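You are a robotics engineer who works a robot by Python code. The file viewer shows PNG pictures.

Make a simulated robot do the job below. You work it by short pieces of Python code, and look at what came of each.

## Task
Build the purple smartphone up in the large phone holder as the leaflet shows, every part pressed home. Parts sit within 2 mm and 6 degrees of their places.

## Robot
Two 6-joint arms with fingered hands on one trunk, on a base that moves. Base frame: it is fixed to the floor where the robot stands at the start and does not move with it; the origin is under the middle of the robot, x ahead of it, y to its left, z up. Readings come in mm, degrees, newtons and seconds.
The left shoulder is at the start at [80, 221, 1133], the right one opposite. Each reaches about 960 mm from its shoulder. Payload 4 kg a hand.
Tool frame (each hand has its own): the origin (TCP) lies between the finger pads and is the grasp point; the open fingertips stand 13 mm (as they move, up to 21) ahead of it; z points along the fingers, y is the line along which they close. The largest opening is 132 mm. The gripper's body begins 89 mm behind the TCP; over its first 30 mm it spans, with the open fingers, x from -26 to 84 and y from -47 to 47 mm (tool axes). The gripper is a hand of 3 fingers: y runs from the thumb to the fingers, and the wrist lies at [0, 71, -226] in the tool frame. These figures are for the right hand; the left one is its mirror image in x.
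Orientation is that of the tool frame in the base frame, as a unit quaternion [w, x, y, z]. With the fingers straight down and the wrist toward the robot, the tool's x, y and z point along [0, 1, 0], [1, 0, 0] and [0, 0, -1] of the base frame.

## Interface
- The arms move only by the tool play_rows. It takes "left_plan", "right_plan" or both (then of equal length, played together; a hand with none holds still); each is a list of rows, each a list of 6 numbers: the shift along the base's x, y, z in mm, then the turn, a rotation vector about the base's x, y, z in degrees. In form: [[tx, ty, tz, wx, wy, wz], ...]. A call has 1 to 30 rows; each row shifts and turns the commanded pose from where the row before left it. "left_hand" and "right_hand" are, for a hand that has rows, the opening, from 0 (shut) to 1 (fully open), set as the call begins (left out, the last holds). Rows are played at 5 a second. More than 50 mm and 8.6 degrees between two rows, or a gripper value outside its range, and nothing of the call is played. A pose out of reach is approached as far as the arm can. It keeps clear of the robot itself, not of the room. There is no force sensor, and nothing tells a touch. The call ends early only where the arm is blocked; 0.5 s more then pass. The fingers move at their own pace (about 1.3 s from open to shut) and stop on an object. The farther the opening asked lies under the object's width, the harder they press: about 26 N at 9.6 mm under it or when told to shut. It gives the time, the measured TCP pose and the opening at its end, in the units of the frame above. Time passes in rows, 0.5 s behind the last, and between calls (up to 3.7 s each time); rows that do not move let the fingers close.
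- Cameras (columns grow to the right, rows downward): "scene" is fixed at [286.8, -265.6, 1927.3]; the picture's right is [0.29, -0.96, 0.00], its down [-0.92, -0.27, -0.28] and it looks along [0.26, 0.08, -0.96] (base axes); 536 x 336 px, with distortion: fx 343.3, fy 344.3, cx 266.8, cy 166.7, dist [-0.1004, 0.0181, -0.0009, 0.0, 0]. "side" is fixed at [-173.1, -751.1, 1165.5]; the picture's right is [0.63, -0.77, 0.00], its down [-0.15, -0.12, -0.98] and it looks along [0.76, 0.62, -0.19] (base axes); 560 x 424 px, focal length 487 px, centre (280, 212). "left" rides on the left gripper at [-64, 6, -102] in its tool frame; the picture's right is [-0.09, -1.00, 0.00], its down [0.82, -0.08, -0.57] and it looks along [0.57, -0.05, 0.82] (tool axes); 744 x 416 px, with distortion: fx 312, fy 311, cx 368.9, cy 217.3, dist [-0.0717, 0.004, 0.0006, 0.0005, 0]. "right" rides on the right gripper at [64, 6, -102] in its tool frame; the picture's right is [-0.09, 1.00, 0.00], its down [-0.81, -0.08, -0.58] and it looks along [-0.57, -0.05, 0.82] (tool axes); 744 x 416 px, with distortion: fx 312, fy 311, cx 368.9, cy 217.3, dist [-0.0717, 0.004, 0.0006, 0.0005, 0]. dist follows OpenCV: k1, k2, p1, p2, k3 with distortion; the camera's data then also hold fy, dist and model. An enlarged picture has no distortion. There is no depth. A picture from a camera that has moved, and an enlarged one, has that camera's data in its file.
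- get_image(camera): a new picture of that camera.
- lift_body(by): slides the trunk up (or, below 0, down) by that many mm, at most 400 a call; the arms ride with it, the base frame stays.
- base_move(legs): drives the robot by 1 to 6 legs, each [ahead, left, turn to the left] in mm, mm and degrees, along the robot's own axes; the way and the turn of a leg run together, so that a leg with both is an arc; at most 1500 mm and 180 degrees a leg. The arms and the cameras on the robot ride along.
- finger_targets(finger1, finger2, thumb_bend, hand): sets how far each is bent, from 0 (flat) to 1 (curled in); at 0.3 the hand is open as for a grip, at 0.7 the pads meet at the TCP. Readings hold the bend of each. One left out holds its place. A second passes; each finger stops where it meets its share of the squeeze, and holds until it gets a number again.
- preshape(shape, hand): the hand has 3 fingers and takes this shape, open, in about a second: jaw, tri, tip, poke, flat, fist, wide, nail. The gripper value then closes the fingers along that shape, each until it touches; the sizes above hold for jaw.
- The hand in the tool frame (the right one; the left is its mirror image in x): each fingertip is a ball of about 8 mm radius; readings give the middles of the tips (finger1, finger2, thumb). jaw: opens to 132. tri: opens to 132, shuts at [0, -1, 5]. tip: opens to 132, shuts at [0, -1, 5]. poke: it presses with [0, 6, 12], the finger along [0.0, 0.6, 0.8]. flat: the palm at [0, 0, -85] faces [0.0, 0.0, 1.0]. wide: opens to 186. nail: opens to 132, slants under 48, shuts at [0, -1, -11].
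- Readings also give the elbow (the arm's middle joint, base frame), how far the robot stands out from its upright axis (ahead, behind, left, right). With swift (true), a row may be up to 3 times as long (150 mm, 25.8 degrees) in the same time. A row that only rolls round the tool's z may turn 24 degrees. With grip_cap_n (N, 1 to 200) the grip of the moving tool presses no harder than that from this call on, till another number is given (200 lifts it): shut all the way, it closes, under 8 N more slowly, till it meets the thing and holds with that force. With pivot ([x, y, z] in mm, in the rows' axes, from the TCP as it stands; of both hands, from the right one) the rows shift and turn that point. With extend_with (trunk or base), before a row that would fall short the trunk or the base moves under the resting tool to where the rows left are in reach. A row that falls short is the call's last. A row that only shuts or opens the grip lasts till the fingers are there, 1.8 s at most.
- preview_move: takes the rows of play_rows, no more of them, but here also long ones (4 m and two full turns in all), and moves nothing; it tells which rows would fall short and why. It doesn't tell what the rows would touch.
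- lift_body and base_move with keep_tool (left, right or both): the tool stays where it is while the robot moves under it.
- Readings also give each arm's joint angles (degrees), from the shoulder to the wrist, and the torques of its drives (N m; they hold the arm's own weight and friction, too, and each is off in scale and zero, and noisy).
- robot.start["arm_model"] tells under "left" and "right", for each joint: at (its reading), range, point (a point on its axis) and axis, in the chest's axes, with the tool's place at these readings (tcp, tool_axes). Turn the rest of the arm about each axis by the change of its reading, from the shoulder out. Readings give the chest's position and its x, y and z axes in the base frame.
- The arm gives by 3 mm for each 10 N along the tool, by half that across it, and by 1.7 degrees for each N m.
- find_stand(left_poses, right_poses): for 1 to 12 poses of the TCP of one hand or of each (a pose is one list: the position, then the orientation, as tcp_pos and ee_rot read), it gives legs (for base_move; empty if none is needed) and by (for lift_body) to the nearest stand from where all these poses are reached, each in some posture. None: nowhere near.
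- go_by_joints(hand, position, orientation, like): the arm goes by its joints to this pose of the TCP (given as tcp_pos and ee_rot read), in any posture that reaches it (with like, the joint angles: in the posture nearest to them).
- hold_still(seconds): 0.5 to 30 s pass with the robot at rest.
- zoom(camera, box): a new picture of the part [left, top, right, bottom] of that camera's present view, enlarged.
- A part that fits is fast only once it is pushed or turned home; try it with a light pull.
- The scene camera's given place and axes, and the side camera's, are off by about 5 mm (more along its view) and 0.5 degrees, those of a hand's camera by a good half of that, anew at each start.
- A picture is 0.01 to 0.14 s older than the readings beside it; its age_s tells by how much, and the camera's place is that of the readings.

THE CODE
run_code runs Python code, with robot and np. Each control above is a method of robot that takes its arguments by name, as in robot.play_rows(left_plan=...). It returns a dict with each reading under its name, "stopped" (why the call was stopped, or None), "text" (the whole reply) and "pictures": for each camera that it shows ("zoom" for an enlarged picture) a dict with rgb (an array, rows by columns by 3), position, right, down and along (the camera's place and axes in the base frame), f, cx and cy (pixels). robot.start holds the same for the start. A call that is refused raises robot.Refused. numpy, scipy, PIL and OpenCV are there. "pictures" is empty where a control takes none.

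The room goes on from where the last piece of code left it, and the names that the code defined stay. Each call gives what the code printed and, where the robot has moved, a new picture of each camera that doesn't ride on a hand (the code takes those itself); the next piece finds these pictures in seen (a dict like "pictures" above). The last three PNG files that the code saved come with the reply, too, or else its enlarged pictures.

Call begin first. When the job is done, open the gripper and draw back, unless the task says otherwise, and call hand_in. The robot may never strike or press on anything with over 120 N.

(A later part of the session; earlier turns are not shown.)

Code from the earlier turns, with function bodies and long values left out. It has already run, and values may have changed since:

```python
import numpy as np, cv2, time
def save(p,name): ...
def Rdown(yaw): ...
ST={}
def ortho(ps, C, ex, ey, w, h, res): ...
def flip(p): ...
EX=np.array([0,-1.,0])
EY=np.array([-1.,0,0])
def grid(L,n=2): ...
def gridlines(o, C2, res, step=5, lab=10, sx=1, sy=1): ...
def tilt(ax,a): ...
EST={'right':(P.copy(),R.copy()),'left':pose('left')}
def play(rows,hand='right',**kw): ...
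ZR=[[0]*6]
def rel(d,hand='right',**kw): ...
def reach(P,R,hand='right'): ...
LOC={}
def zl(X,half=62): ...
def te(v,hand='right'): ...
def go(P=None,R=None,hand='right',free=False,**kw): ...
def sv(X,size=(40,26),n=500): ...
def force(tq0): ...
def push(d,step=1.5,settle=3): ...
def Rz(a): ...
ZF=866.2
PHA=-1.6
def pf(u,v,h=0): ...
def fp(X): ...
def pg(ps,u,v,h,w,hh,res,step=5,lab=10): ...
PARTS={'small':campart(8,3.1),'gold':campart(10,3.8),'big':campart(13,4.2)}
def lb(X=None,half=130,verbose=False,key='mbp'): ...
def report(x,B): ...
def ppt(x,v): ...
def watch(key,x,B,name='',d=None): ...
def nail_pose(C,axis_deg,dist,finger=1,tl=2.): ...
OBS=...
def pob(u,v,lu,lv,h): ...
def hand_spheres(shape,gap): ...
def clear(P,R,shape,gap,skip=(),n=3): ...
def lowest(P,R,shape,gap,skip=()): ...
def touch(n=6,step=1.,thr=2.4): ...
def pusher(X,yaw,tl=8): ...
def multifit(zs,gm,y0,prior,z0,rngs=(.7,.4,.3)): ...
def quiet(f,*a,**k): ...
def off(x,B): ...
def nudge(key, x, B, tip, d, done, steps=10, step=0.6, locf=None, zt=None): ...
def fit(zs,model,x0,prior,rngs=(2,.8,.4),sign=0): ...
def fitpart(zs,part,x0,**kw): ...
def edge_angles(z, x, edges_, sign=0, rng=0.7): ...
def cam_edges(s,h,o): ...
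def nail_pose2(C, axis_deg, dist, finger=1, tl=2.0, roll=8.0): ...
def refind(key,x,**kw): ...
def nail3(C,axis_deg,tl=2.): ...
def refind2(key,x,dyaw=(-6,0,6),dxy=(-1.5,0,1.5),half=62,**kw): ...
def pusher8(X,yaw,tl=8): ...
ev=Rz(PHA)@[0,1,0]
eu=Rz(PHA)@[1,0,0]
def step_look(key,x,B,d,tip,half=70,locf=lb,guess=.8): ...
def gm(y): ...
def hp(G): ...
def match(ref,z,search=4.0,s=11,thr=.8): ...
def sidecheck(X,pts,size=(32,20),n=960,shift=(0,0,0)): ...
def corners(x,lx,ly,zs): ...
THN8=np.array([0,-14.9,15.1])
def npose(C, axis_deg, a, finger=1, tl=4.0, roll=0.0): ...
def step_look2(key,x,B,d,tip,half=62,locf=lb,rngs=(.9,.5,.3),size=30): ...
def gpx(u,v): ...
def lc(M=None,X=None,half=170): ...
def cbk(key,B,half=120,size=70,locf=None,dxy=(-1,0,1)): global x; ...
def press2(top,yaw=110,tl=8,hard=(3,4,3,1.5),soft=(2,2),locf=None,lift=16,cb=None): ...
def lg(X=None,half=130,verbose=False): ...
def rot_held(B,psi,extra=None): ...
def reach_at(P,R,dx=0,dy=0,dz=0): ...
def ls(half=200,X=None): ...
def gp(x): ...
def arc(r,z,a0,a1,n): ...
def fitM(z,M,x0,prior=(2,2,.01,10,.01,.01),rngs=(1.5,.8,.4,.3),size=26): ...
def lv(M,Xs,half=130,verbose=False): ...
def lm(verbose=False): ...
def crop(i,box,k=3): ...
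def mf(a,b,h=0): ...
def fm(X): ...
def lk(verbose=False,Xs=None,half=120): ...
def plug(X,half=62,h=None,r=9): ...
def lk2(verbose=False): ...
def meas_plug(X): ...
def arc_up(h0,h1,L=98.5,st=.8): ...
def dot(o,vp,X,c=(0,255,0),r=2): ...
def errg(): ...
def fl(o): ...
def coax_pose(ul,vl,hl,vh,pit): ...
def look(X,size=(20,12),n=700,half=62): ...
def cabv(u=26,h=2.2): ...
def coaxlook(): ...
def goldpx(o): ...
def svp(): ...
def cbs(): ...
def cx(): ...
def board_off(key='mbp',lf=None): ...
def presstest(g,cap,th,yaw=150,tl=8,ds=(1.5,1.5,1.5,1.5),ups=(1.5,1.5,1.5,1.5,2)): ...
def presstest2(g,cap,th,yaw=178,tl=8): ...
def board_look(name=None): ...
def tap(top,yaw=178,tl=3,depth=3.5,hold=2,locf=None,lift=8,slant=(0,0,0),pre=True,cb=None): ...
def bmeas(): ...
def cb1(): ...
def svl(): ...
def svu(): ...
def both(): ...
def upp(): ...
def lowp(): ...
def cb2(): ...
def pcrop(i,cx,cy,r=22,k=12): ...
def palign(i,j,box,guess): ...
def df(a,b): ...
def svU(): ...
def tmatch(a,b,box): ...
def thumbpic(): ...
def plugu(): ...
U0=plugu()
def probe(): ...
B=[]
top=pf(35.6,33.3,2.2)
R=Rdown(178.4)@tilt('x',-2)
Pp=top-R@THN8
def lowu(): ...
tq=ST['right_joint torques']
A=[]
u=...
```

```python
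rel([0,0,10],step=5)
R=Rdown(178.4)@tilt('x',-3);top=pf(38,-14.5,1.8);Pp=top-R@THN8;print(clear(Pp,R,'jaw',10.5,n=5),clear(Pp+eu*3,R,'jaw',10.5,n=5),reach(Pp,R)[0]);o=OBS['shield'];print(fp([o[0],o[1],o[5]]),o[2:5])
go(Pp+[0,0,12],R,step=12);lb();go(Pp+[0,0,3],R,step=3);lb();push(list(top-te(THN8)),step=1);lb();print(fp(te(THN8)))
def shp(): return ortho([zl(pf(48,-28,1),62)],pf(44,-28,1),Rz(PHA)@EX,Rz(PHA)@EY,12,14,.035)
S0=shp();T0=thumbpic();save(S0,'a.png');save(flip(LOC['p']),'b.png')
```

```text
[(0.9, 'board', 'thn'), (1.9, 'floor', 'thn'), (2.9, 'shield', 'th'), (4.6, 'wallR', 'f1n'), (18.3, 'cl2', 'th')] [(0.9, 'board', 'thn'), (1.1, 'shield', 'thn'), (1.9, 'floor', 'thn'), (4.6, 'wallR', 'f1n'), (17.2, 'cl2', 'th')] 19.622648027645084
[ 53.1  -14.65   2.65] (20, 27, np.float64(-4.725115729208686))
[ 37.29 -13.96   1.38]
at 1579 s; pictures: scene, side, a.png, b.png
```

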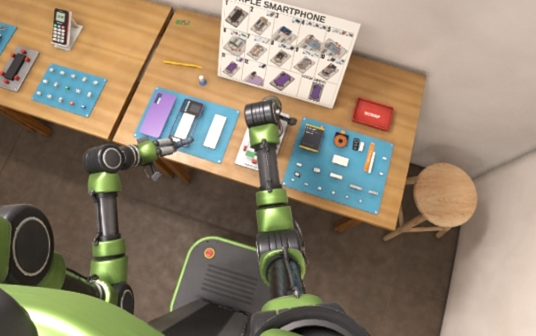

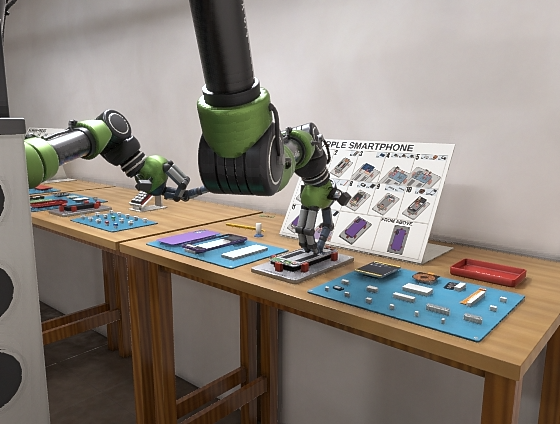

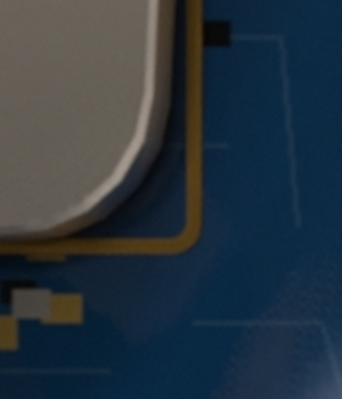

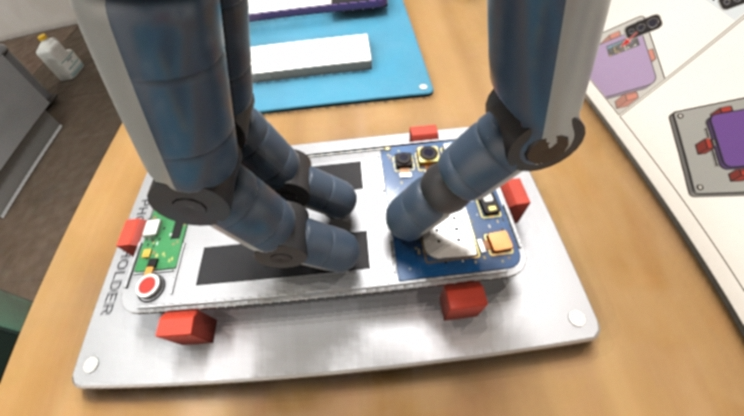

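```python
def shp(): return ortho([zl(pf(53,-22,2.65),62)],pf(53,-22,2.65),Rz(PHA)@EX,Rz(PHA)@EY,12,20,.035)
push([0,0,.9],step=.9);lb();S0=shp();T0=thumbpic();A=[S0]
q=S0.astype(int).sum(2);q=cv2.GaussianBlur(q.astype(np.float32),(0,0),8);sub=q[330:480,60:280];iy,ix=np.unravel_index(sub.argmin(),sub.shape);ix+=60;iy+=330;print(ix,iy,fp(te(THN8)))
for k in range(9):
    push(list(eu*(1.2 if k<2 else .5)+[0,0,np.clip(1.75-fp(te(THN8))[2],-.2,.2)]),step=.6,settle=1);lb();S=shp();A.append(S);dp,s1=tmatch(S0,S[:, :],(ix-30,iy-30,ix+30,iy+30));dt,s3=tmatch(T0,thumbpic(),(330,190,540,330))
    r=cv2.matchTemplate(S[iy-90:iy+60,ix-50:ix+50],S0[iy-30:iy+30,ix-30:ix+30],cv2.TM_CCOEFF_NORMED);l=cv2.minMaxLoc(r)[3];mv=-(l[1]-60)*.035
    print(fp(te(THN8)),'shield moved',round(mv,2),'thumb px',dt,round(s3,2))
    if abs(mv)>.25 or dt[0]>14: break
push(list(-eu*3.5),step=1.8,settle=0);push([0,0,5],step=2.5);lb();A.append(shp())
save(grid([A[0],A[-2],A[-1]],3),'a.png')
```

```text
141 409 [ 37.16 -13.96   1.5 ]
[ 38.93 -13.83   2.17] shield moved 0.0 thumb px [0 0] 1.0
[ 39.21 -14.1    2.22] shield moved 0.04 thumb px [0 0] 1.0
[ 39.78 -13.83   1.72] shield moved 0.04 thumb px [0 0] 1.0
[ 40.53 -13.48   1.72] shield moved 0.04 thumb px [1 0] 1.0
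[ 41.22 -13.71   2.16] shield moved 0.04 thumb px [3 0] 1.0
[ 41.63 -14.     1.92] shield moved 0.0 thumb px [6 1] 1.0
[ 42.03 -13.76   1.56] shield moved 0.0 thumb px [8 4] 0.99
[ 42.51 -13.84   1.79] shield moved 0.0 thumb px [14  1] 1.0
[ 42.32 -13.87   1.74] shield moved 0.04 thumb px [11  3] 1.0
at 1588 s; pictures: scene, side, a.png
```

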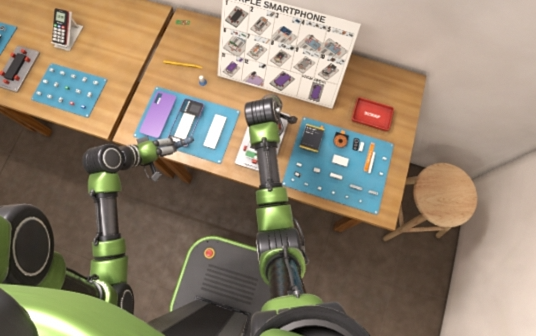

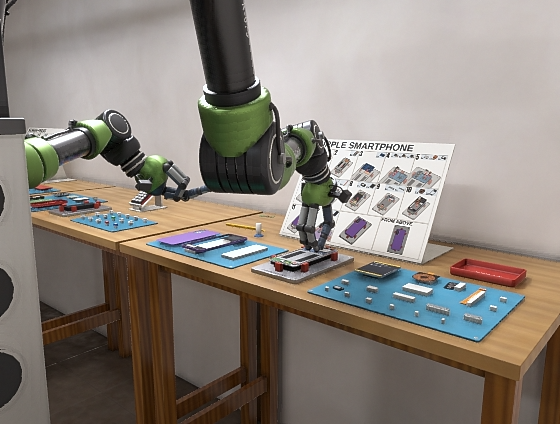

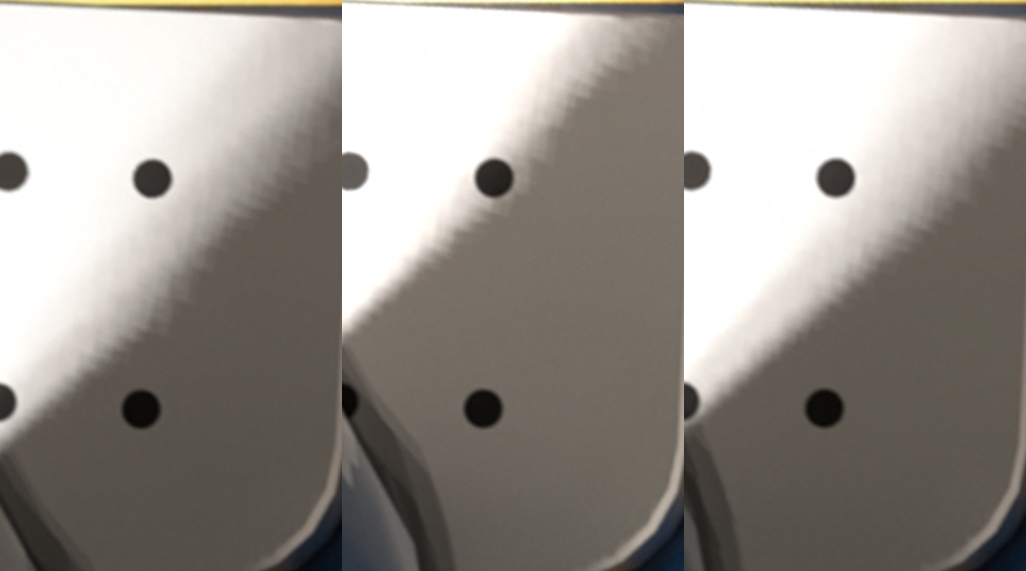

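```python
TN25=np.array([0,-26.2,15.1]);R=Rdown(178.4)@tilt('y',-20)@tilt('x',-3.5);top=pf(-15,33.55,2.55);Pp=top-R@TN25
print(reach(Pp,R)[0],reach(Pp+[0,0,15],R)[0],clear(Pp,R,'jaw',33,n=4))
rel([0,0,12],step=6);go(Pp+[0,0,14],R,step=10,astep=5,right_hand=.25);ls();print(fp(te(TN25)));go(Pp+[0,0,3],R,step=4);ls();print(fp(te(TN25)))
save(flip(LOC['p']),'a.png');save(sv(top+[0,0,2],(24,16),900),'b.png');A=[];tq=ST['right_joint torques'];lowu();save(A[0],'c.png')
```

```text
22.521451604541 22.552840304111783 [(-0.8, 'gb', 'f1n'), (0.2, 'floor', 'f1n'), (1.5, 'wallL', 'thn'), (7.0, 'cl3', 'f2n')]
[-14.67  33.66  16.45]
[-15.39  33.75   5.19]
nail [-26.67  33.45   5.8 ] plug -61.08 34.16 F 0.0
at 1592 s; pictures: scene, side, a.png, b.png, c.png
```

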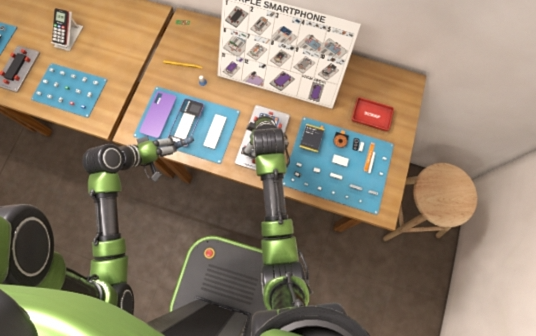

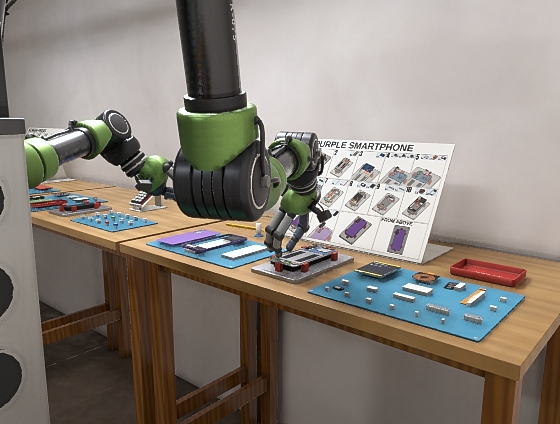

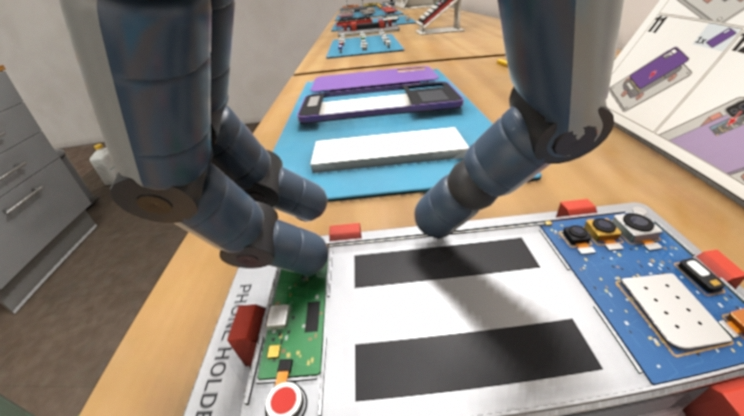

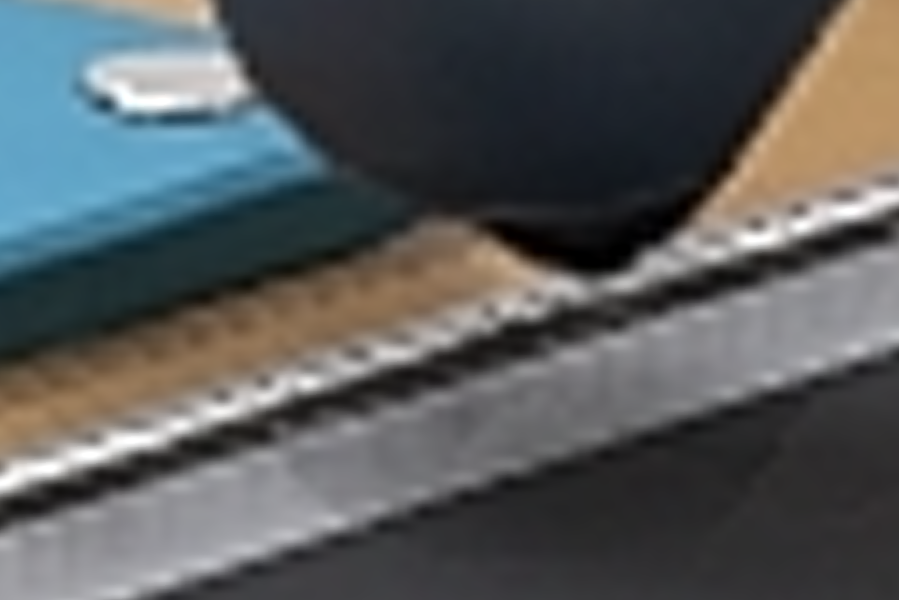

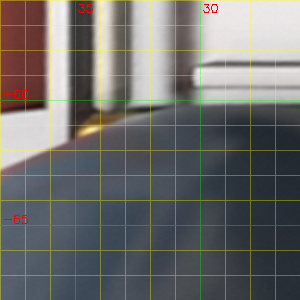

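```python
R=Rdown(178.4)@tilt('y',-20)@tilt('x',-5);top=pf(-6,33.55,2.55);Pp=top-R@TN25;print(clear(Pp,R,'jaw',33,n=4))
go(Pp+[0,0,3],R,step=4);ls()
def uppu(T=TN25):
    keep=EST['right'];ls();z=zl(pf(33,33,1.6),62);o=ortho([z],pf(33,32,1.6),Rz(PHA)@EX,Rz(PHA)@EY,12,12,.04);t=fp(te(T));EST['right']=keep
    q=o.astype(int);m=(q[...,0]>q[...,1])&(q[...,0]-q[...,2]>50)&(q[...,1]>q[...,0]*.6);m[:,165:]=0;m[:,:45]=0;n,lab,st,ce=cv2.connectedComponentsWithStats(m.astype(np.uint8));A.append(gridlines(o,(32,33),.04,1,5,-1,-1))
    if n<2: print('nail',t,'no plug','F',round(force(tq),1));return
    i=1+st[1:,4].argmax();u=33-(st[i,1]+st[i,3]/2-150)*.04;v=32-(st[i,0]+st[i,2]/2-150)*.04;print('nail',t,'plug',round(u,2),round(v,2),'F',round(force(tq),1));return u
A=[];B=[];tq=ST['right_joint torques'];uppu()
push(list((top-te(TN25))*[.7,.7,1]),step=1);uppu()
for d in (1.2,1.2,1.2): push(list(-eu*.2+[0,0,-d]),step=1.2,settle=1);uppu();B.append(sv(top+[0,0,1],(18,10),400))
save(grid(A,5),'a.png');save(grid(B,3),'b.png')
```

```text
[(1.3, 'floor', 'thn'), (1.5, 'wallL', 'thn'), (2.3, 'gb', 'f1n'), (6.7, 'cl3', 'f2n')]
nail [-5.99 33.12  5.28] plug 34.38 33.2 F 0.0
nail [-5.06 33.63  2.89] plug 34.34 33.12 F 1.8
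nail [-5.02 33.6   2.67] plug 34.36 33.24 F 2.8
nail [-4.97 33.5   2.37] plug 34.28 33.14 F 6.9
nail [-6.19 35.41 -2.84] plug 37.96 36.1 F 6.6
at 1597 s; pictures: scene, side, a.png, b.png
```

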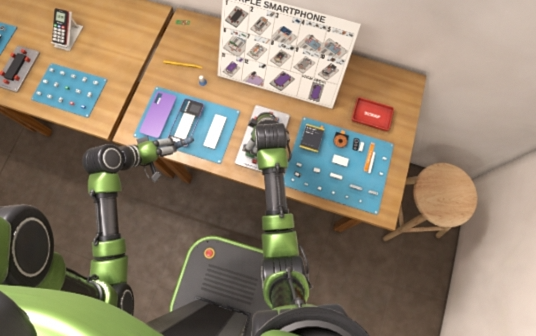

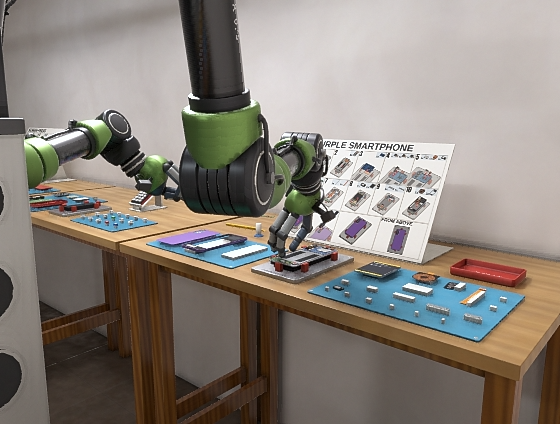

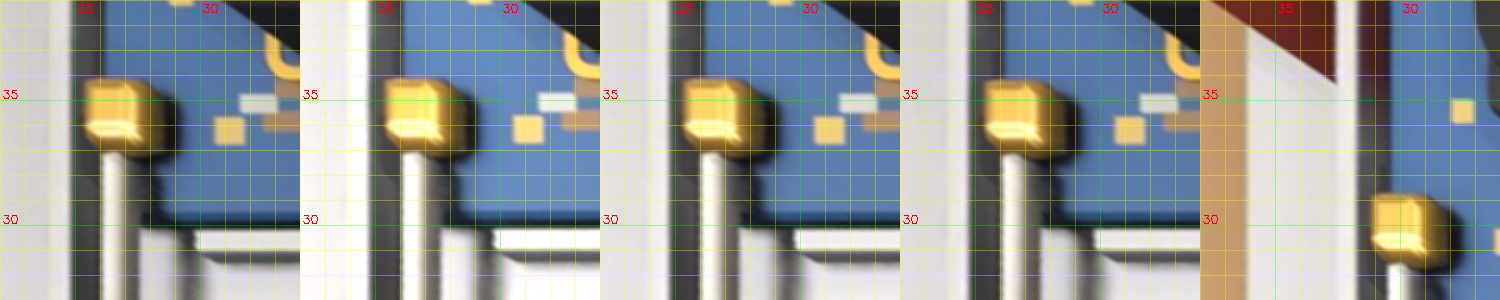

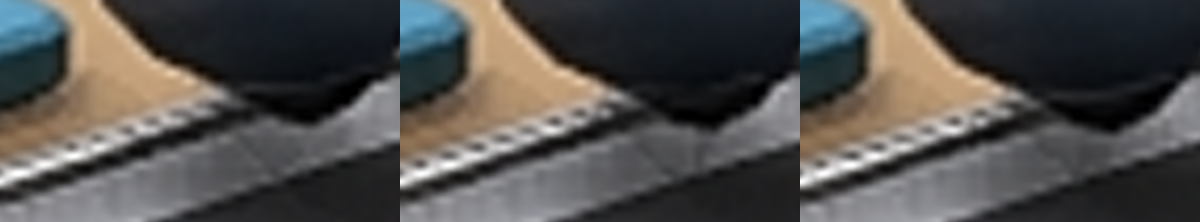

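```python
def uppu(T=TN25,hmin=2.2):
    keep=EST['right'];EST['right']=(keep[0]+[0,0,max(0,hmin-fp(te(T))[2])],keep[1]);ls();z=zl(pf(33,33,1.6),62);o=ortho([z],pf(33,32,1.6),Rz(PHA)@EX,Rz(PHA)@EY,12,12,.04);t=fp(te(T));EST['right']=keep
    q=o.astype(int);m=(q[...,0]>q[...,1])&(q[...,0]-q[...,2]>50)&(q[...,1]>q[...,0]*.6);m[:,165:]=0;m[:,:45]=0;n,lab,st,ce=cv2.connectedComponentsWithStats(m.astype(np.uint8));A.append(gridlines(o,(32,33),.04,1,5,-1,-1))
    if n<2: print('nail',t,'no plug','F',round(force(tq),1));return
    i=1+st[1:,4].argmax();u=33-(st[i,1]+st[i,3]/2-150)*.04;v=32-(st[i,0]+st[i,2]/2-150)*.04;print('nail',t,'plug',round(u,2),round(v,2),'F',round(force(tq),1));return u
A=[];uppu()
for d in (2,2): push(list(-eu*.4+[0,0,-d]),step=1.2,settle=1);uppu()
for d in (2.5,2.5,1.5,1.2,1.2,2): push(list(eu*(.4 if d==2.5 else 0)+[0,0,d]),step=.6,settle=2);uppu()
save(grid(A[:3]+A[-2:],5),'a.png')
```

```text
nail [-5.04 33.48  1.99] plug 34.32 33.2 F 6.6
nail [-4.86 33.48  1.75] plug 34.18 33.2 F 12.0
nail [-4.74 33.53  1.58] plug 34.24 33.2 F 15.2
nail [-5.09 33.41  1.87] plug 34.26 33.1 F 7.7
nail [-5.22 33.27  2.3 ] plug 34.32 33.2 F 5.6
nail [-5.63 33.4   2.6 ] plug 34.4 33.34 F 3.7
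nail [-6.03 34.02  2.69] plug 34.38 33.94 F 1.5
nail [-6.18 33.86  4.24] plug 34.42 33.94 F 1.0
nail [-6.2  33.86  5.92] plug 34.4 33.98 F 0.7
at 1606 s; pictures: scene, side, a.png
```

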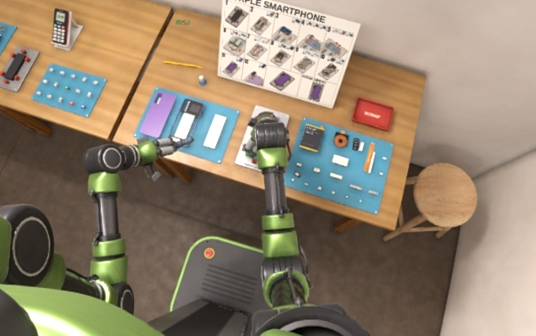

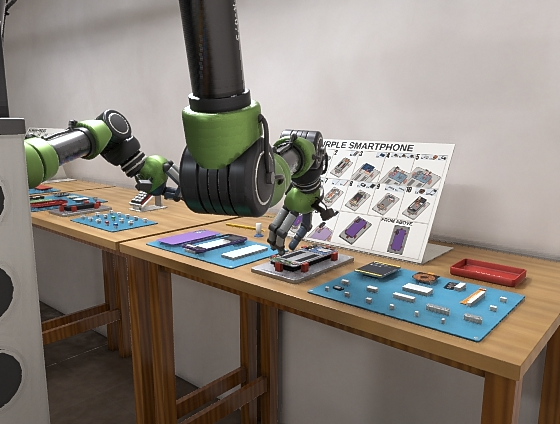

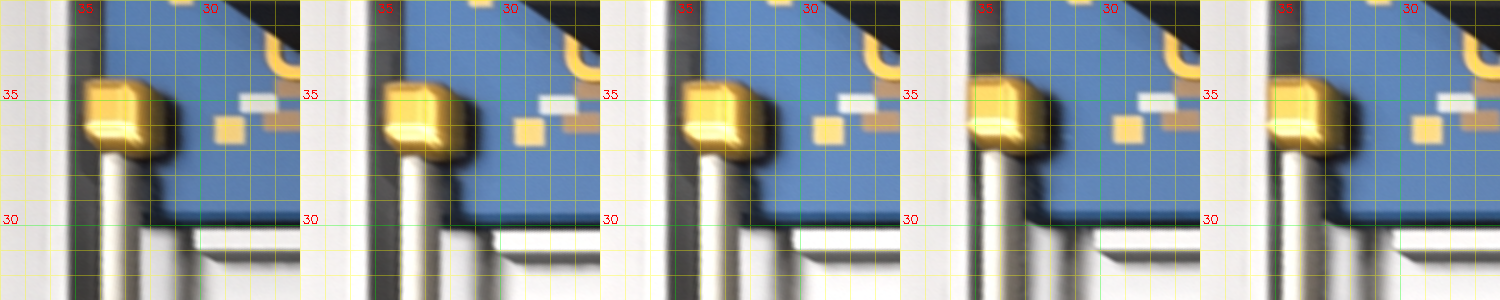

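```python
rel([0,0,12],step=6)
R=Rdown(178.4)@tilt('x',-3);top=pf(-69.5,29.8,2.1);Pp=top-R@THN8
go(Pp+[0,0,14],R,step=12,astep=5,right_hand=.08);lg();go(Pp+[0,0,3],R,step=3);lg();P1=EST['right'];ls();print('lg',fp(P1[0]+P1[1]@THN8),'ls',fp(te(THN8)));lg();play(ZR*5);T0=thumbpic()
push(list(top-te(THN8)),step=1);lg();print(fp(te(THN8)));U0=plugu();A=[U0];tq=ST['right_joint torques']
def probe():
    lg();U=plugu();A.append(U);dp,s1=tmatch(U0,U,(50,45,140,160));db,s2=tmatch(U0,U,(195,65,280,145));dt,s3=tmatch(T0,thumbpic(),(330,190,540,330))
    mv=-(dp-db)[1]*.035;print(fp(te(THN8)),'cable moved',round(mv,2),'thumb px',dt,np.round([s1,s2,s3],2));return mv,dt
for k in range(12):
    push(list(eu*(1. if k<2 else .5)+[0,0,np.clip(2.0-fp(te(THN8))[2],-.2,.2)]),step=.5,settle=1);mv,dt=probe()
    if abs(mv)>.15 or dt[0]>10 or fp(te(THN8))[0]>-62.8: break
push(list(-eu*3),step=1.5,settle=0);push([0,0,3],step=1.5,settle=1);mv,dt=probe()
save(grid([A[0],A[-2],A[-1]],3),'a.png')
```

```text
lg [-68.81  29.04   4.42] ls [-68.85  29.08   4.2 ]
[-70.14  29.92   2.1 ]
[-69.19  30.4    2.49] cable moved 0.0 thumb px [0 0] [1.   0.99 1.  ]
[-68.37  30.83   2.15] cable moved -0.04 thumb px [ 2 -1] [1.   1.   0.99]
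[-68.04  30.55   1.96] cable moved -0.04 thumb px [-4  2] [1. 1. 1.]
[-68.01  30.29   1.92] cable moved 0.0 thumb px [-4  3] [1.   1.   0.99]
[-67.    30.53   2.13] cable moved -0.04 thumb px [-4  1] [1. 1. 1.]
[-66.88  30.11   1.93] cable moved -0.04 thumb px [-3  3] [0.99 1.   0.98]
[-65.91  30.52   1.91] cable moved -0.07 thumb px [-10   3] [0.99 1.   0.99]
[-65.66  30.56   1.83] cable moved -0.11 thumb px [-3  3] [0.99 0.98 1.  ]
[-64.76  30.4    1.4 ] cable moved -0.07 thumb px [4 5] [1.   1.   0.99]
[-64.93  30.34   2.06] cable moved 0.46 thumb px [-11   3] [0.99 1.   0.99]
[-68.11  30.8    4.23] cable moved 0.56 thumb px [-6  7] [1.   1.   0.99]
at 1624 s; pictures: scene, side, a.png
```

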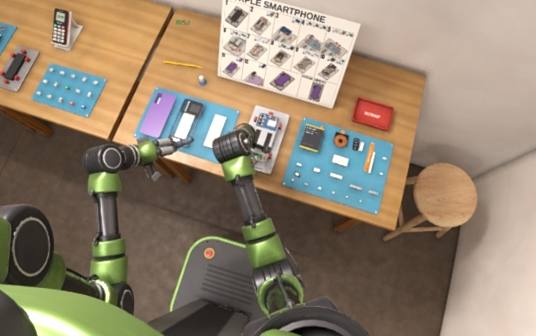

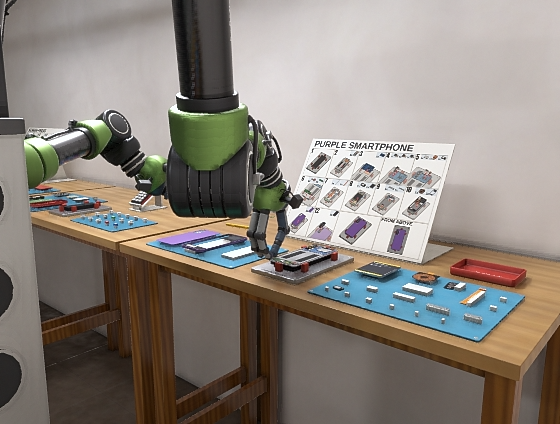

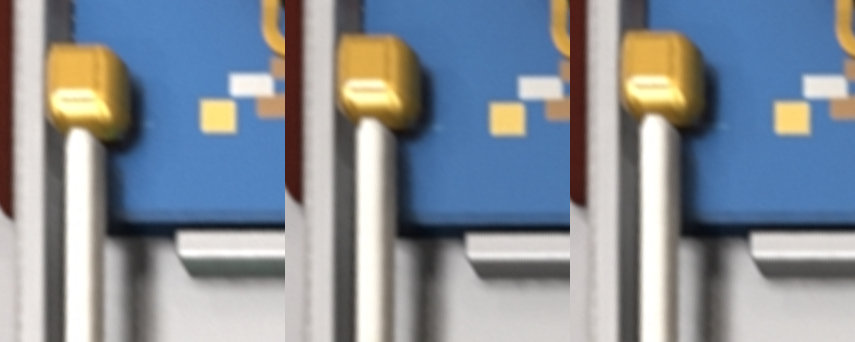

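```python
rel([0,0,12],step=6)
RC=Rdown(178.4)@tilt('y',-20)@tilt('x',-5);top=pf(-6,33.75,2.55);Pp=top-RC@TN25
go(Pp+[0,0,14],RC,step=12,astep=5,right_hand=.25);ls();go(Pp+[0,0,3],RC,step=4);ls()
A=[];tq=ST['right_joint torques'];u=uppu()
push(list((top-te(TN25))*[.7,.7,1]+[0,0,.1]),step=1);u=uppu()
for k in range(5):
    if u<34.15: break
    push(list(-eu*.45),step=.5,settle=2);u=uppu()
push([0,0,3],step=1,settle=3);u=uppu()
save(grid(A[-3:],3),'a.png')
```

```text
nail [-6.45 34.02  5.18] plug 35.02 33.9 F 0.0
nail [-6.55 33.95  2.88] plug 34.96 33.98 F -0.6
nail [-6.6  33.96  2.72] plug 34.86 33.86 F -1.0
nail [-6.55 33.95  2.8 ] plug 34.9 33.84 F -1.6
nail [-7.24 33.7   2.99] plug 34.88 33.84 F -0.3
nail [-7.62 33.68  2.56] plug 34.9 33.9 F 0.2
nail [-7.74 33.59  2.45] plug 35.02 33.92 F -2.2
nail [-7.75 33.64  5.93] plug 35.1 33.98 F -1.5
at 1634 s; pictures: scene, side, a.png
```

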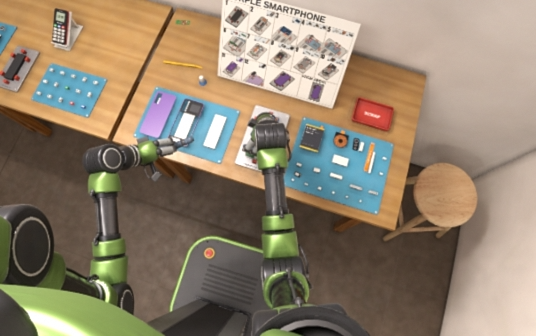

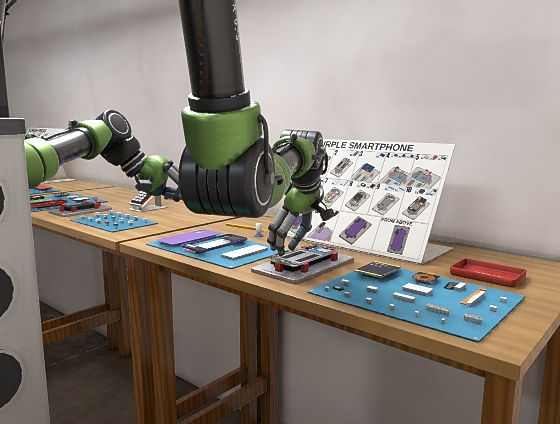

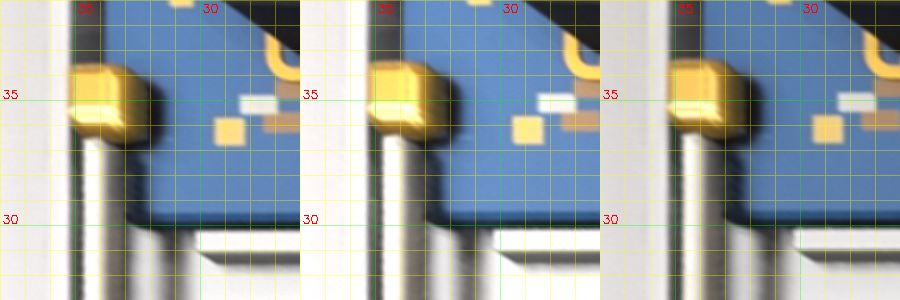

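```python
ls();A=[];tq=ST['right_joint torques'];top=pf(-6,33.75,2.55)
push(list((top-te(TN25))*[.7,.7,1]+[0,0,-.7]),step=1);u=uppu()
for k in range(6):
    if u<34.3: break
    push(list(-eu*.6),step=.6,settle=2);u=uppu()
push([0,0,3.5],step=1.2,settle=4);u=uppu()
save(grid(A[-3:],3),'a.png')
```

```text
nail [-7.48 33.83  1.64] plug 35.22 34.02 F 2.6
nail [-7.52 33.75  2.29] plug 35.08 34.06 F 4.3
nail [-8.49 33.89  2.45] plug 35.06 33.96 F 4.4
nail [-9.03 34.38  1.75] plug 35.12 34.0 F 3.6
nail [-9.75 33.88  2.26] plug 35.08 33.9 F 4.3
nail [-9.87 33.75  2.16] plug 35.06 33.88 F 3.0
nail [-10.82  33.92   2.26] plug 34.92 33.9 F 4.6
nail [-11.47  34.37   5.15] plug 34.86 33.92 F 1.8
at 1644 s; pictures: scene, side, a.png
```

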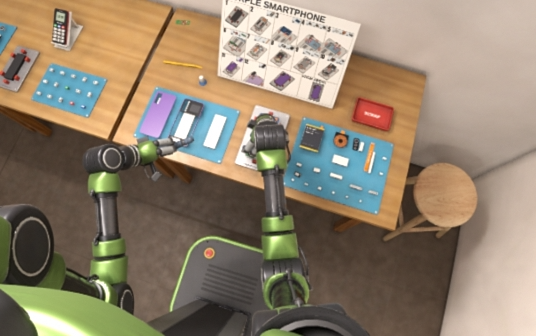

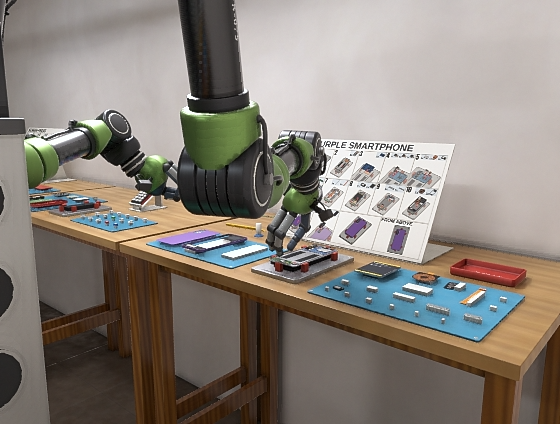

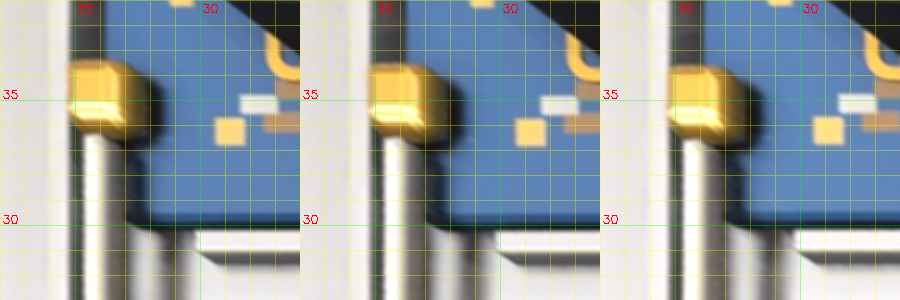

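```python
rel([0,0,8],step=6)
R=Rdown(178.4)@tilt('x',-2);top=pf(-15,33.6,2.6);Pp=top-R@THN8
go(Pp+[0,0,10],R,step=8,astep=5,right_hand=.08);ls();go(Pp+[0,0,2],R,step=4);ls();A=[];tq=ST['right_joint torques'];uppu(THN8,1.8)
push(list((top-te(THN8))*[.7,.7,1]),step=1);push([0,0,-1.0]);u=uppu(THN8,1.8)
for k in range(5):
    if u<34.3: break
    push(list(-eu*.6),step=.6,settle=2);u=uppu(THN8,1.8)
push([0,0,3.5],step=1.2,settle=4);u=uppu(THN8,1.8)
save(grid(A[-3:],3),'a.png')
```

```text
nail [-14.82  34.18   4.94] plug 34.84 33.92 F 0.0
nail [-14.81  34.21   1.66] plug 34.78 33.92 F 0.7
nail [-15.33  34.18   2.25] plug 34.72 33.9 F 3.3
nail [-15.78  34.15   2.31] plug 34.66 33.86 F 3.3
nail [-16.99  33.94   1.34] plug 33.08 33.52 F -0.8
nail [-16.8   33.53   5.27] plug 33.14 33.6 F -0.5
at 1655 s; pictures: scene, side, a.png
```

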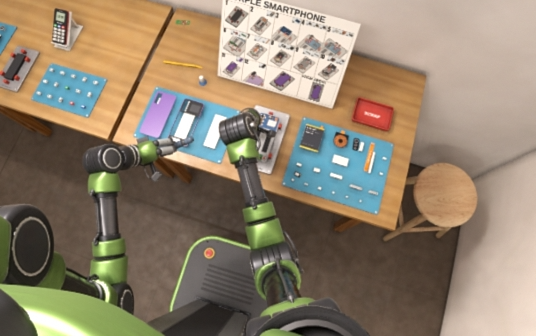

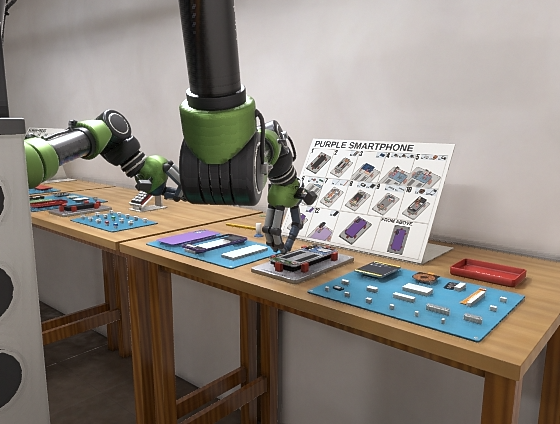

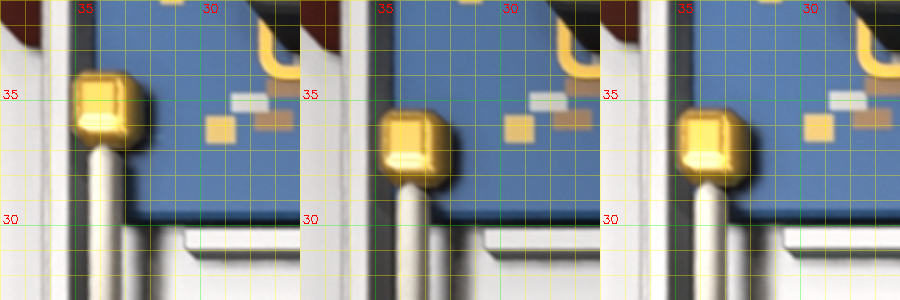

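```python
def leanpress(u,v=33.6,h=2.55,ds=(1.5,2,2,2),f=None):
    global tq
    f=f or uppu;top=pf(u,v,h);Pp=top-RC@TN25
    go(Pp+[0,0,10],RC,step=8,astep=5,right_hand=.25);ls();go(Pp+[0,0,3],RC,step=4);ls();tq=ST['right_joint torques'];f()
    push(list((top-te(TN25))*[.7,.7,1]),step=1)
    for d in ds: push(list(-eu*.18*d+[0,0,-d]),step=1.2,settle=1);f()
    T=sum(ds);push(list(eu*.18*(T-2)+[0,0,T-2]),step=.8,settle=1);push([0,0,4.5],step=.6,settle=2);f();ls();rel([0,0,8],step=5)
A=[];rel([0,0,6],step=6);leanpress(-10,33.4);save(grid(A,6),'a.png')
```

```text
nail [-10.51  33.19   6.42] plug 33.1 33.64 F 0.0
nail [-10.14  33.28   1.77] plug 33.24 34.0 F 1.9
nail [-10.35  33.27   1.79] plug 33.3 34.04 F 5.3
nail [-9.81 33.21  1.73] plug 33.26 33.96 F 9.2
nail [-9.97 33.2   1.73] plug 33.22 33.92 F 11.5
nail [-10.65  33.45   5.26] plug 33.34 33.88 F -1.3
at 1669 s; pictures: scene, side, a.png
```

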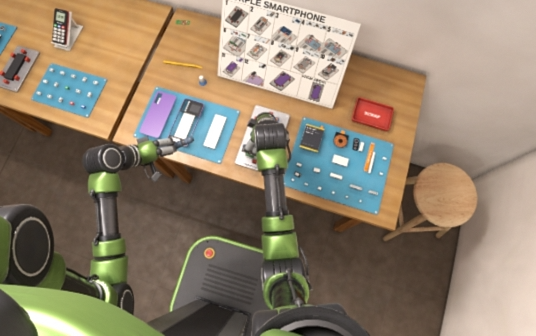

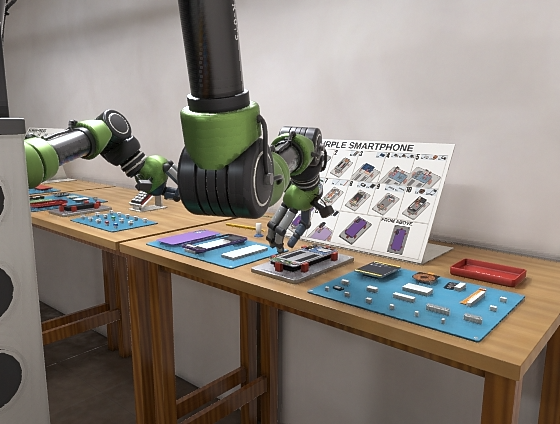

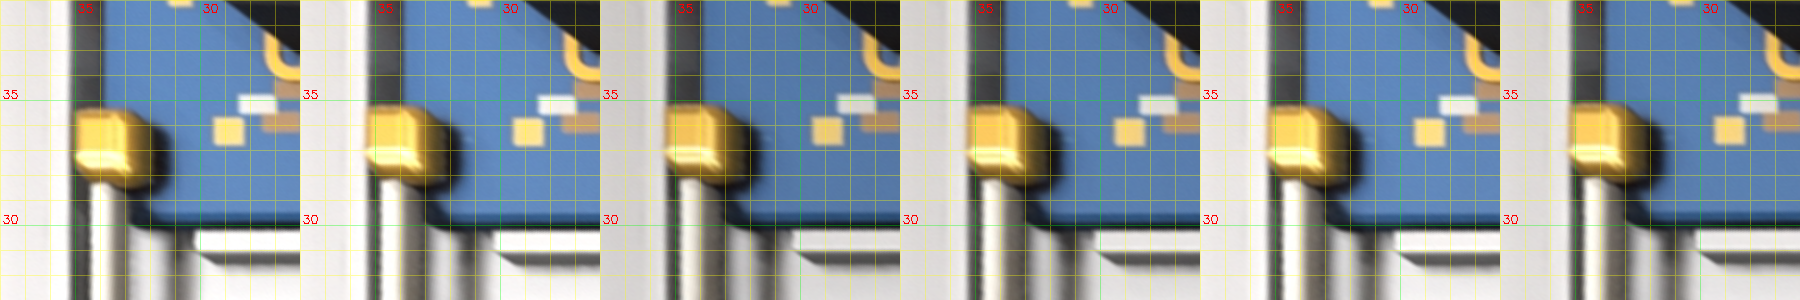

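```python
def dragtest(sgn=-1,n=4,stop=None,u0=-15):
    global tq
    R=Rdown(178.4)@tilt('x',-2);top=pf(u0,33.5,2.6);Pp=top-R@THN8
    go(Pp+[0,0,10],R,step=8,astep=5,right_hand=.08);ls();go(Pp+[0,0,2],R,step=4);ls();tq=ST['right_joint torques'];u1=uppu(THN8,1.8)
    push(list((top-te(THN8))*[.7,.7,1]),step=1);push([0,0,-1.0]);u=uppu(THN8,1.8)
    for k in range(n):
        push(list(eu*.6*sgn),step=.6,settle=2);u=uppu(THN8,1.8)
        if (abs(u-u1)>.5 if stop is None else (u-stop)*sgn>0): break
    push([0,0,3.5],step=1.2,settle=4);u=uppu(THN8,1.8);ls();rel([0,0,6],step=6);return u
A=[];dragtest(-1,5);save(grid(A[-3:],3),'a.png')
```

```text
nail [-14.96  33.3    4.16] plug 33.28 33.84 F 0.0
nail [-14.98  33.77   2.  ] plug 33.24 33.88 F 2.8
nail [-15.72  33.72   1.98] plug 33.18 33.92 F 4.8
nail [-15.85  33.72   2.45] plug 33.14 33.88 F 4.7
nail [-16.89  33.55   1.66] plug 31.0 33.58 F 1.9
nail [-16.94  34.04   5.37] plug 31.82 33.68 F 1.1
at 1679 s; pictures: scene, side, a.png
```

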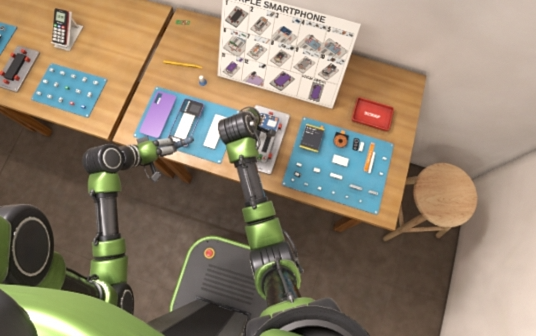

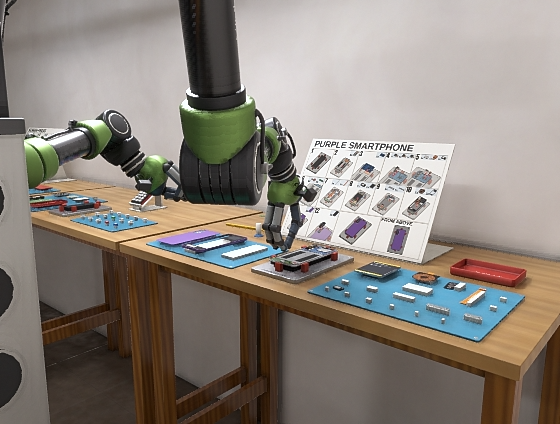

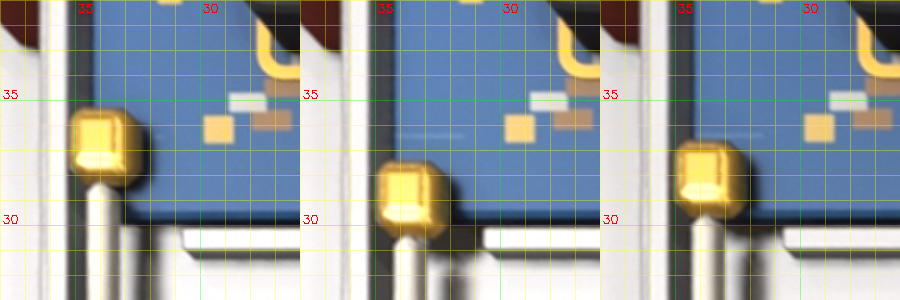

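```python
R=Rdown(92)@tilt('x',-3);top=pf(53,-32,1.9);Pp=top-R@THN8;print(clear(Pp,R,'jaw',10.5,n=5),clear(Pp+ev*3.5,R,'jaw',10.5,n=5),reach(Pp,R)[0])
rel([0,0,10],step=6);go(Pp+[0,0,14],R,step=12,astep=8);ls();go(Pp+[0,0,3],R,step=3);ls();push(list(top-te(THN8)),step=1);ls();print(fp(te(THN8)))
def bpic(): return ortho([zl(pf(33,-16,1),62)],pf(33,-16,1),Rz(PHA)@EX,Rz(PHA)@EY,20,12,.03)
S0=bpic();T0=thumbpic();save(S0,'a.png');save(flip(LOC['p']),'b.png')
```

```text
[(0.8, 'shield', 'f2n'), (1.0, 'board', 'thn'), (2.0, 'floor', 'thn'), (2.3, 'wallR', 'thn'), (2.5, 'ear', 'f2n')] [(-0.7, 'shield', 'thn'), (1.0, 'board', 'thn'), (2.0, 'floor', 'thn'), (2.3, 'ear', 'f2n'), (4.4, 'wallR', 'th')] 14.847007878592322
[ 53.31 -31.44   1.45]
at 1686 s; pictures: scene, side, a.png, b.png
```

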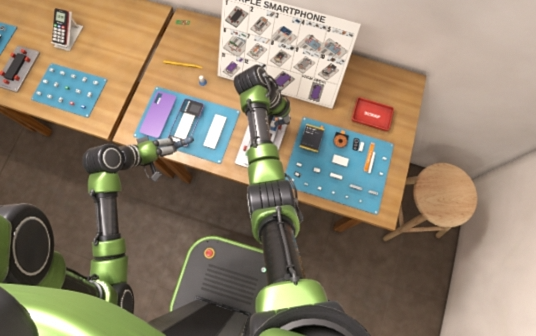

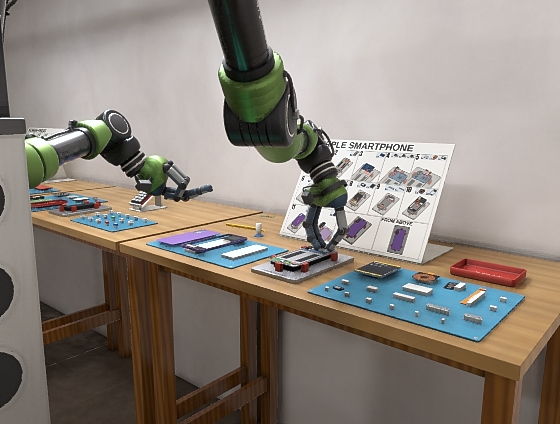

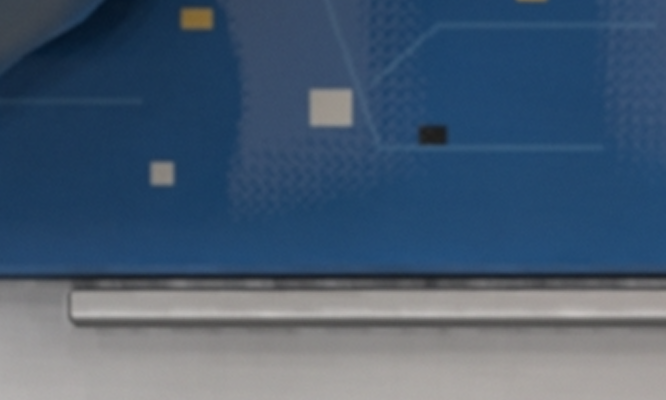

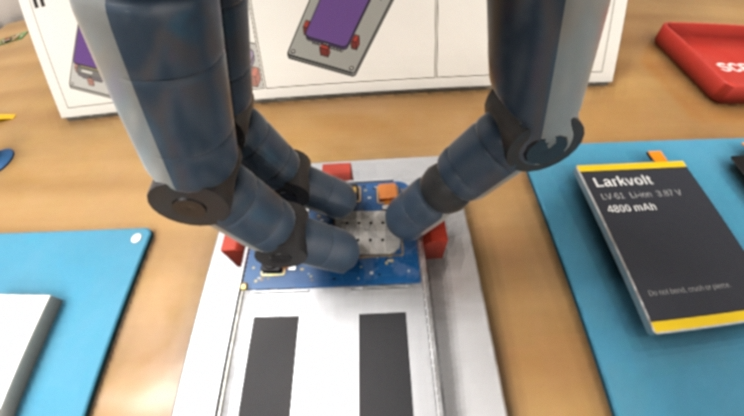

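```python
push([0,0,.6],step=.6);ls();A=[S0];T0=thumbpic()
for k in range(10):
    push(list(ev*(1. if k<2 else .6)+[0,0,np.clip(1.8-fp(te(THN8))[2],-.2,.2)]),step=.6,settle=1);ls();S=bpic();A.append(S)
    dp,s1=tmatch(S0,S,(290,70,460,160));db,s2=tmatch(S0,S,(40,284,130,345));dt,s3=tmatch(T0,thumbpic(),(330,190,540,330));mv=-(dp-db)*.03
    print(fp(te(THN8)),'board moved v,u',mv.round(2),'thumb px',dt,np.round([s1,s2,s3],2))
    if np.abs(mv).max()>.3 or dt[0]<-14: break
push(list(-ev*2.5+[0,0,1]),step=1.5,settle=0);push([0,0,6],step=3);ls();A.append(bpic());save(grid([A[0],A[-1]]),'a.png')
```

```text
[ 53.35 -31.14   2.4 ] board moved v,u [0. 0.] thumb px [ 0 -1] [0.99 0.93 0.98]
[ 53.16 -30.08   1.74] board moved v,u [0. 0.] thumb px [-1  0] [0.99 0.99 0.95]
[ 53.07 -29.63   1.76] board moved v,u [0. 0.] thumb px [-1 -1] [0.98 0.98 0.94]
[ 53.16 -29.3    1.93] board moved v,u [0. 0.] thumb px [-1 -1] [0.98 0.98 0.93]
[ 52.87 -28.37   1.37] board moved v,u [-0.03  0.  ] thumb px [-1  0] [0.98 0.89 0.91]
[ 52.69 -27.28   1.93] board moved v,u [-0.03  0.  ] thumb px [-8 -3] [0.97 0.87 0.9 ]
[ 52.72 -27.61   1.56] board moved v,u [-0.03  0.  ] thumb px [-7  0] [0.97 0.86 0.91]
[ 52.5  -26.03   1.94] board moved v,u [-0.03 -0.03] thumb px [8 4] [0.93 0.97 0.89]
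[ 52.52 -26.22   1.82] board moved v,u [-0.03  0.  ] thumb px [1 1] [0.94 0.84 0.91]
[ 52.65 -25.69   2.05] board moved v,u [-0.03  0.03] thumb px [-1  0] [0.92 0.86 0.89]
at 1697 s; pictures: scene, side, a.png
```

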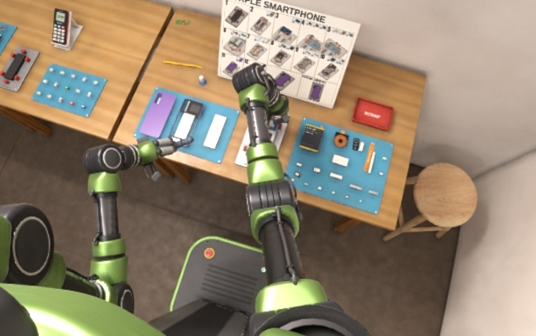

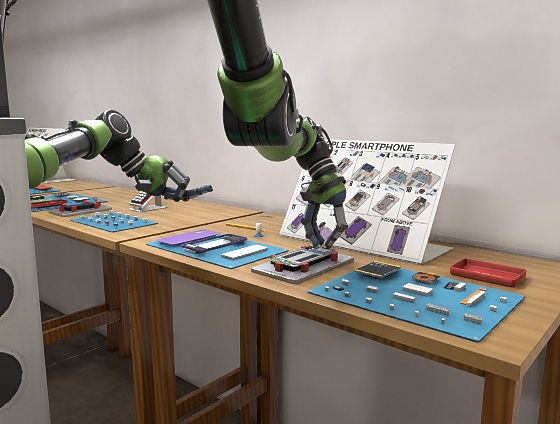

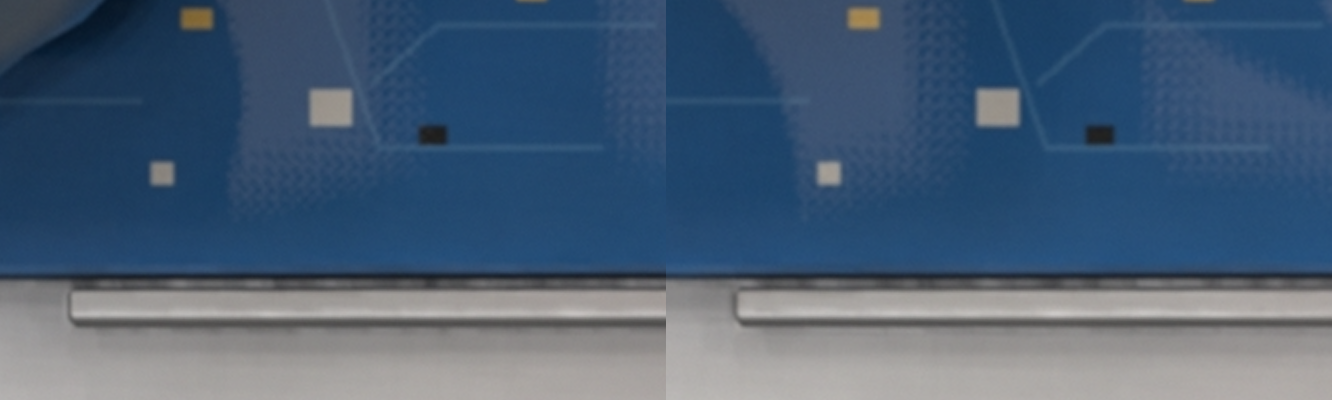

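```python
go(pf(25,0,30),Rdown(100),step=8,right_hand=.6);lb()
z=zl(pf(55,0,1),130);save(pg([z],55,0,1.,80,56,.08,5,10),'a.png')
o=OBS['shield'];xs=fitpart(zl(pf(53,-14.6,2),80),PARTS['shield'],np.array([o[0],o[1],ZF+1,o[4],0,0]),name='',rngs=(3,1.5,.7,.3),size=44);print(xs,fp(xs[:3]));save(LOC['fitimg'],'b.png')
```

```text
fit [ 724.31 -151.81  867.2    -2.67   -0.      0.  ] (47, 148, 0.072)
[ 724.31 -151.81  867.2    -2.67   -0.      0.  ] [ 51.95 -14.87   1.  ]
at 1699 s; pictures: scene, side, a.png, b.png
```

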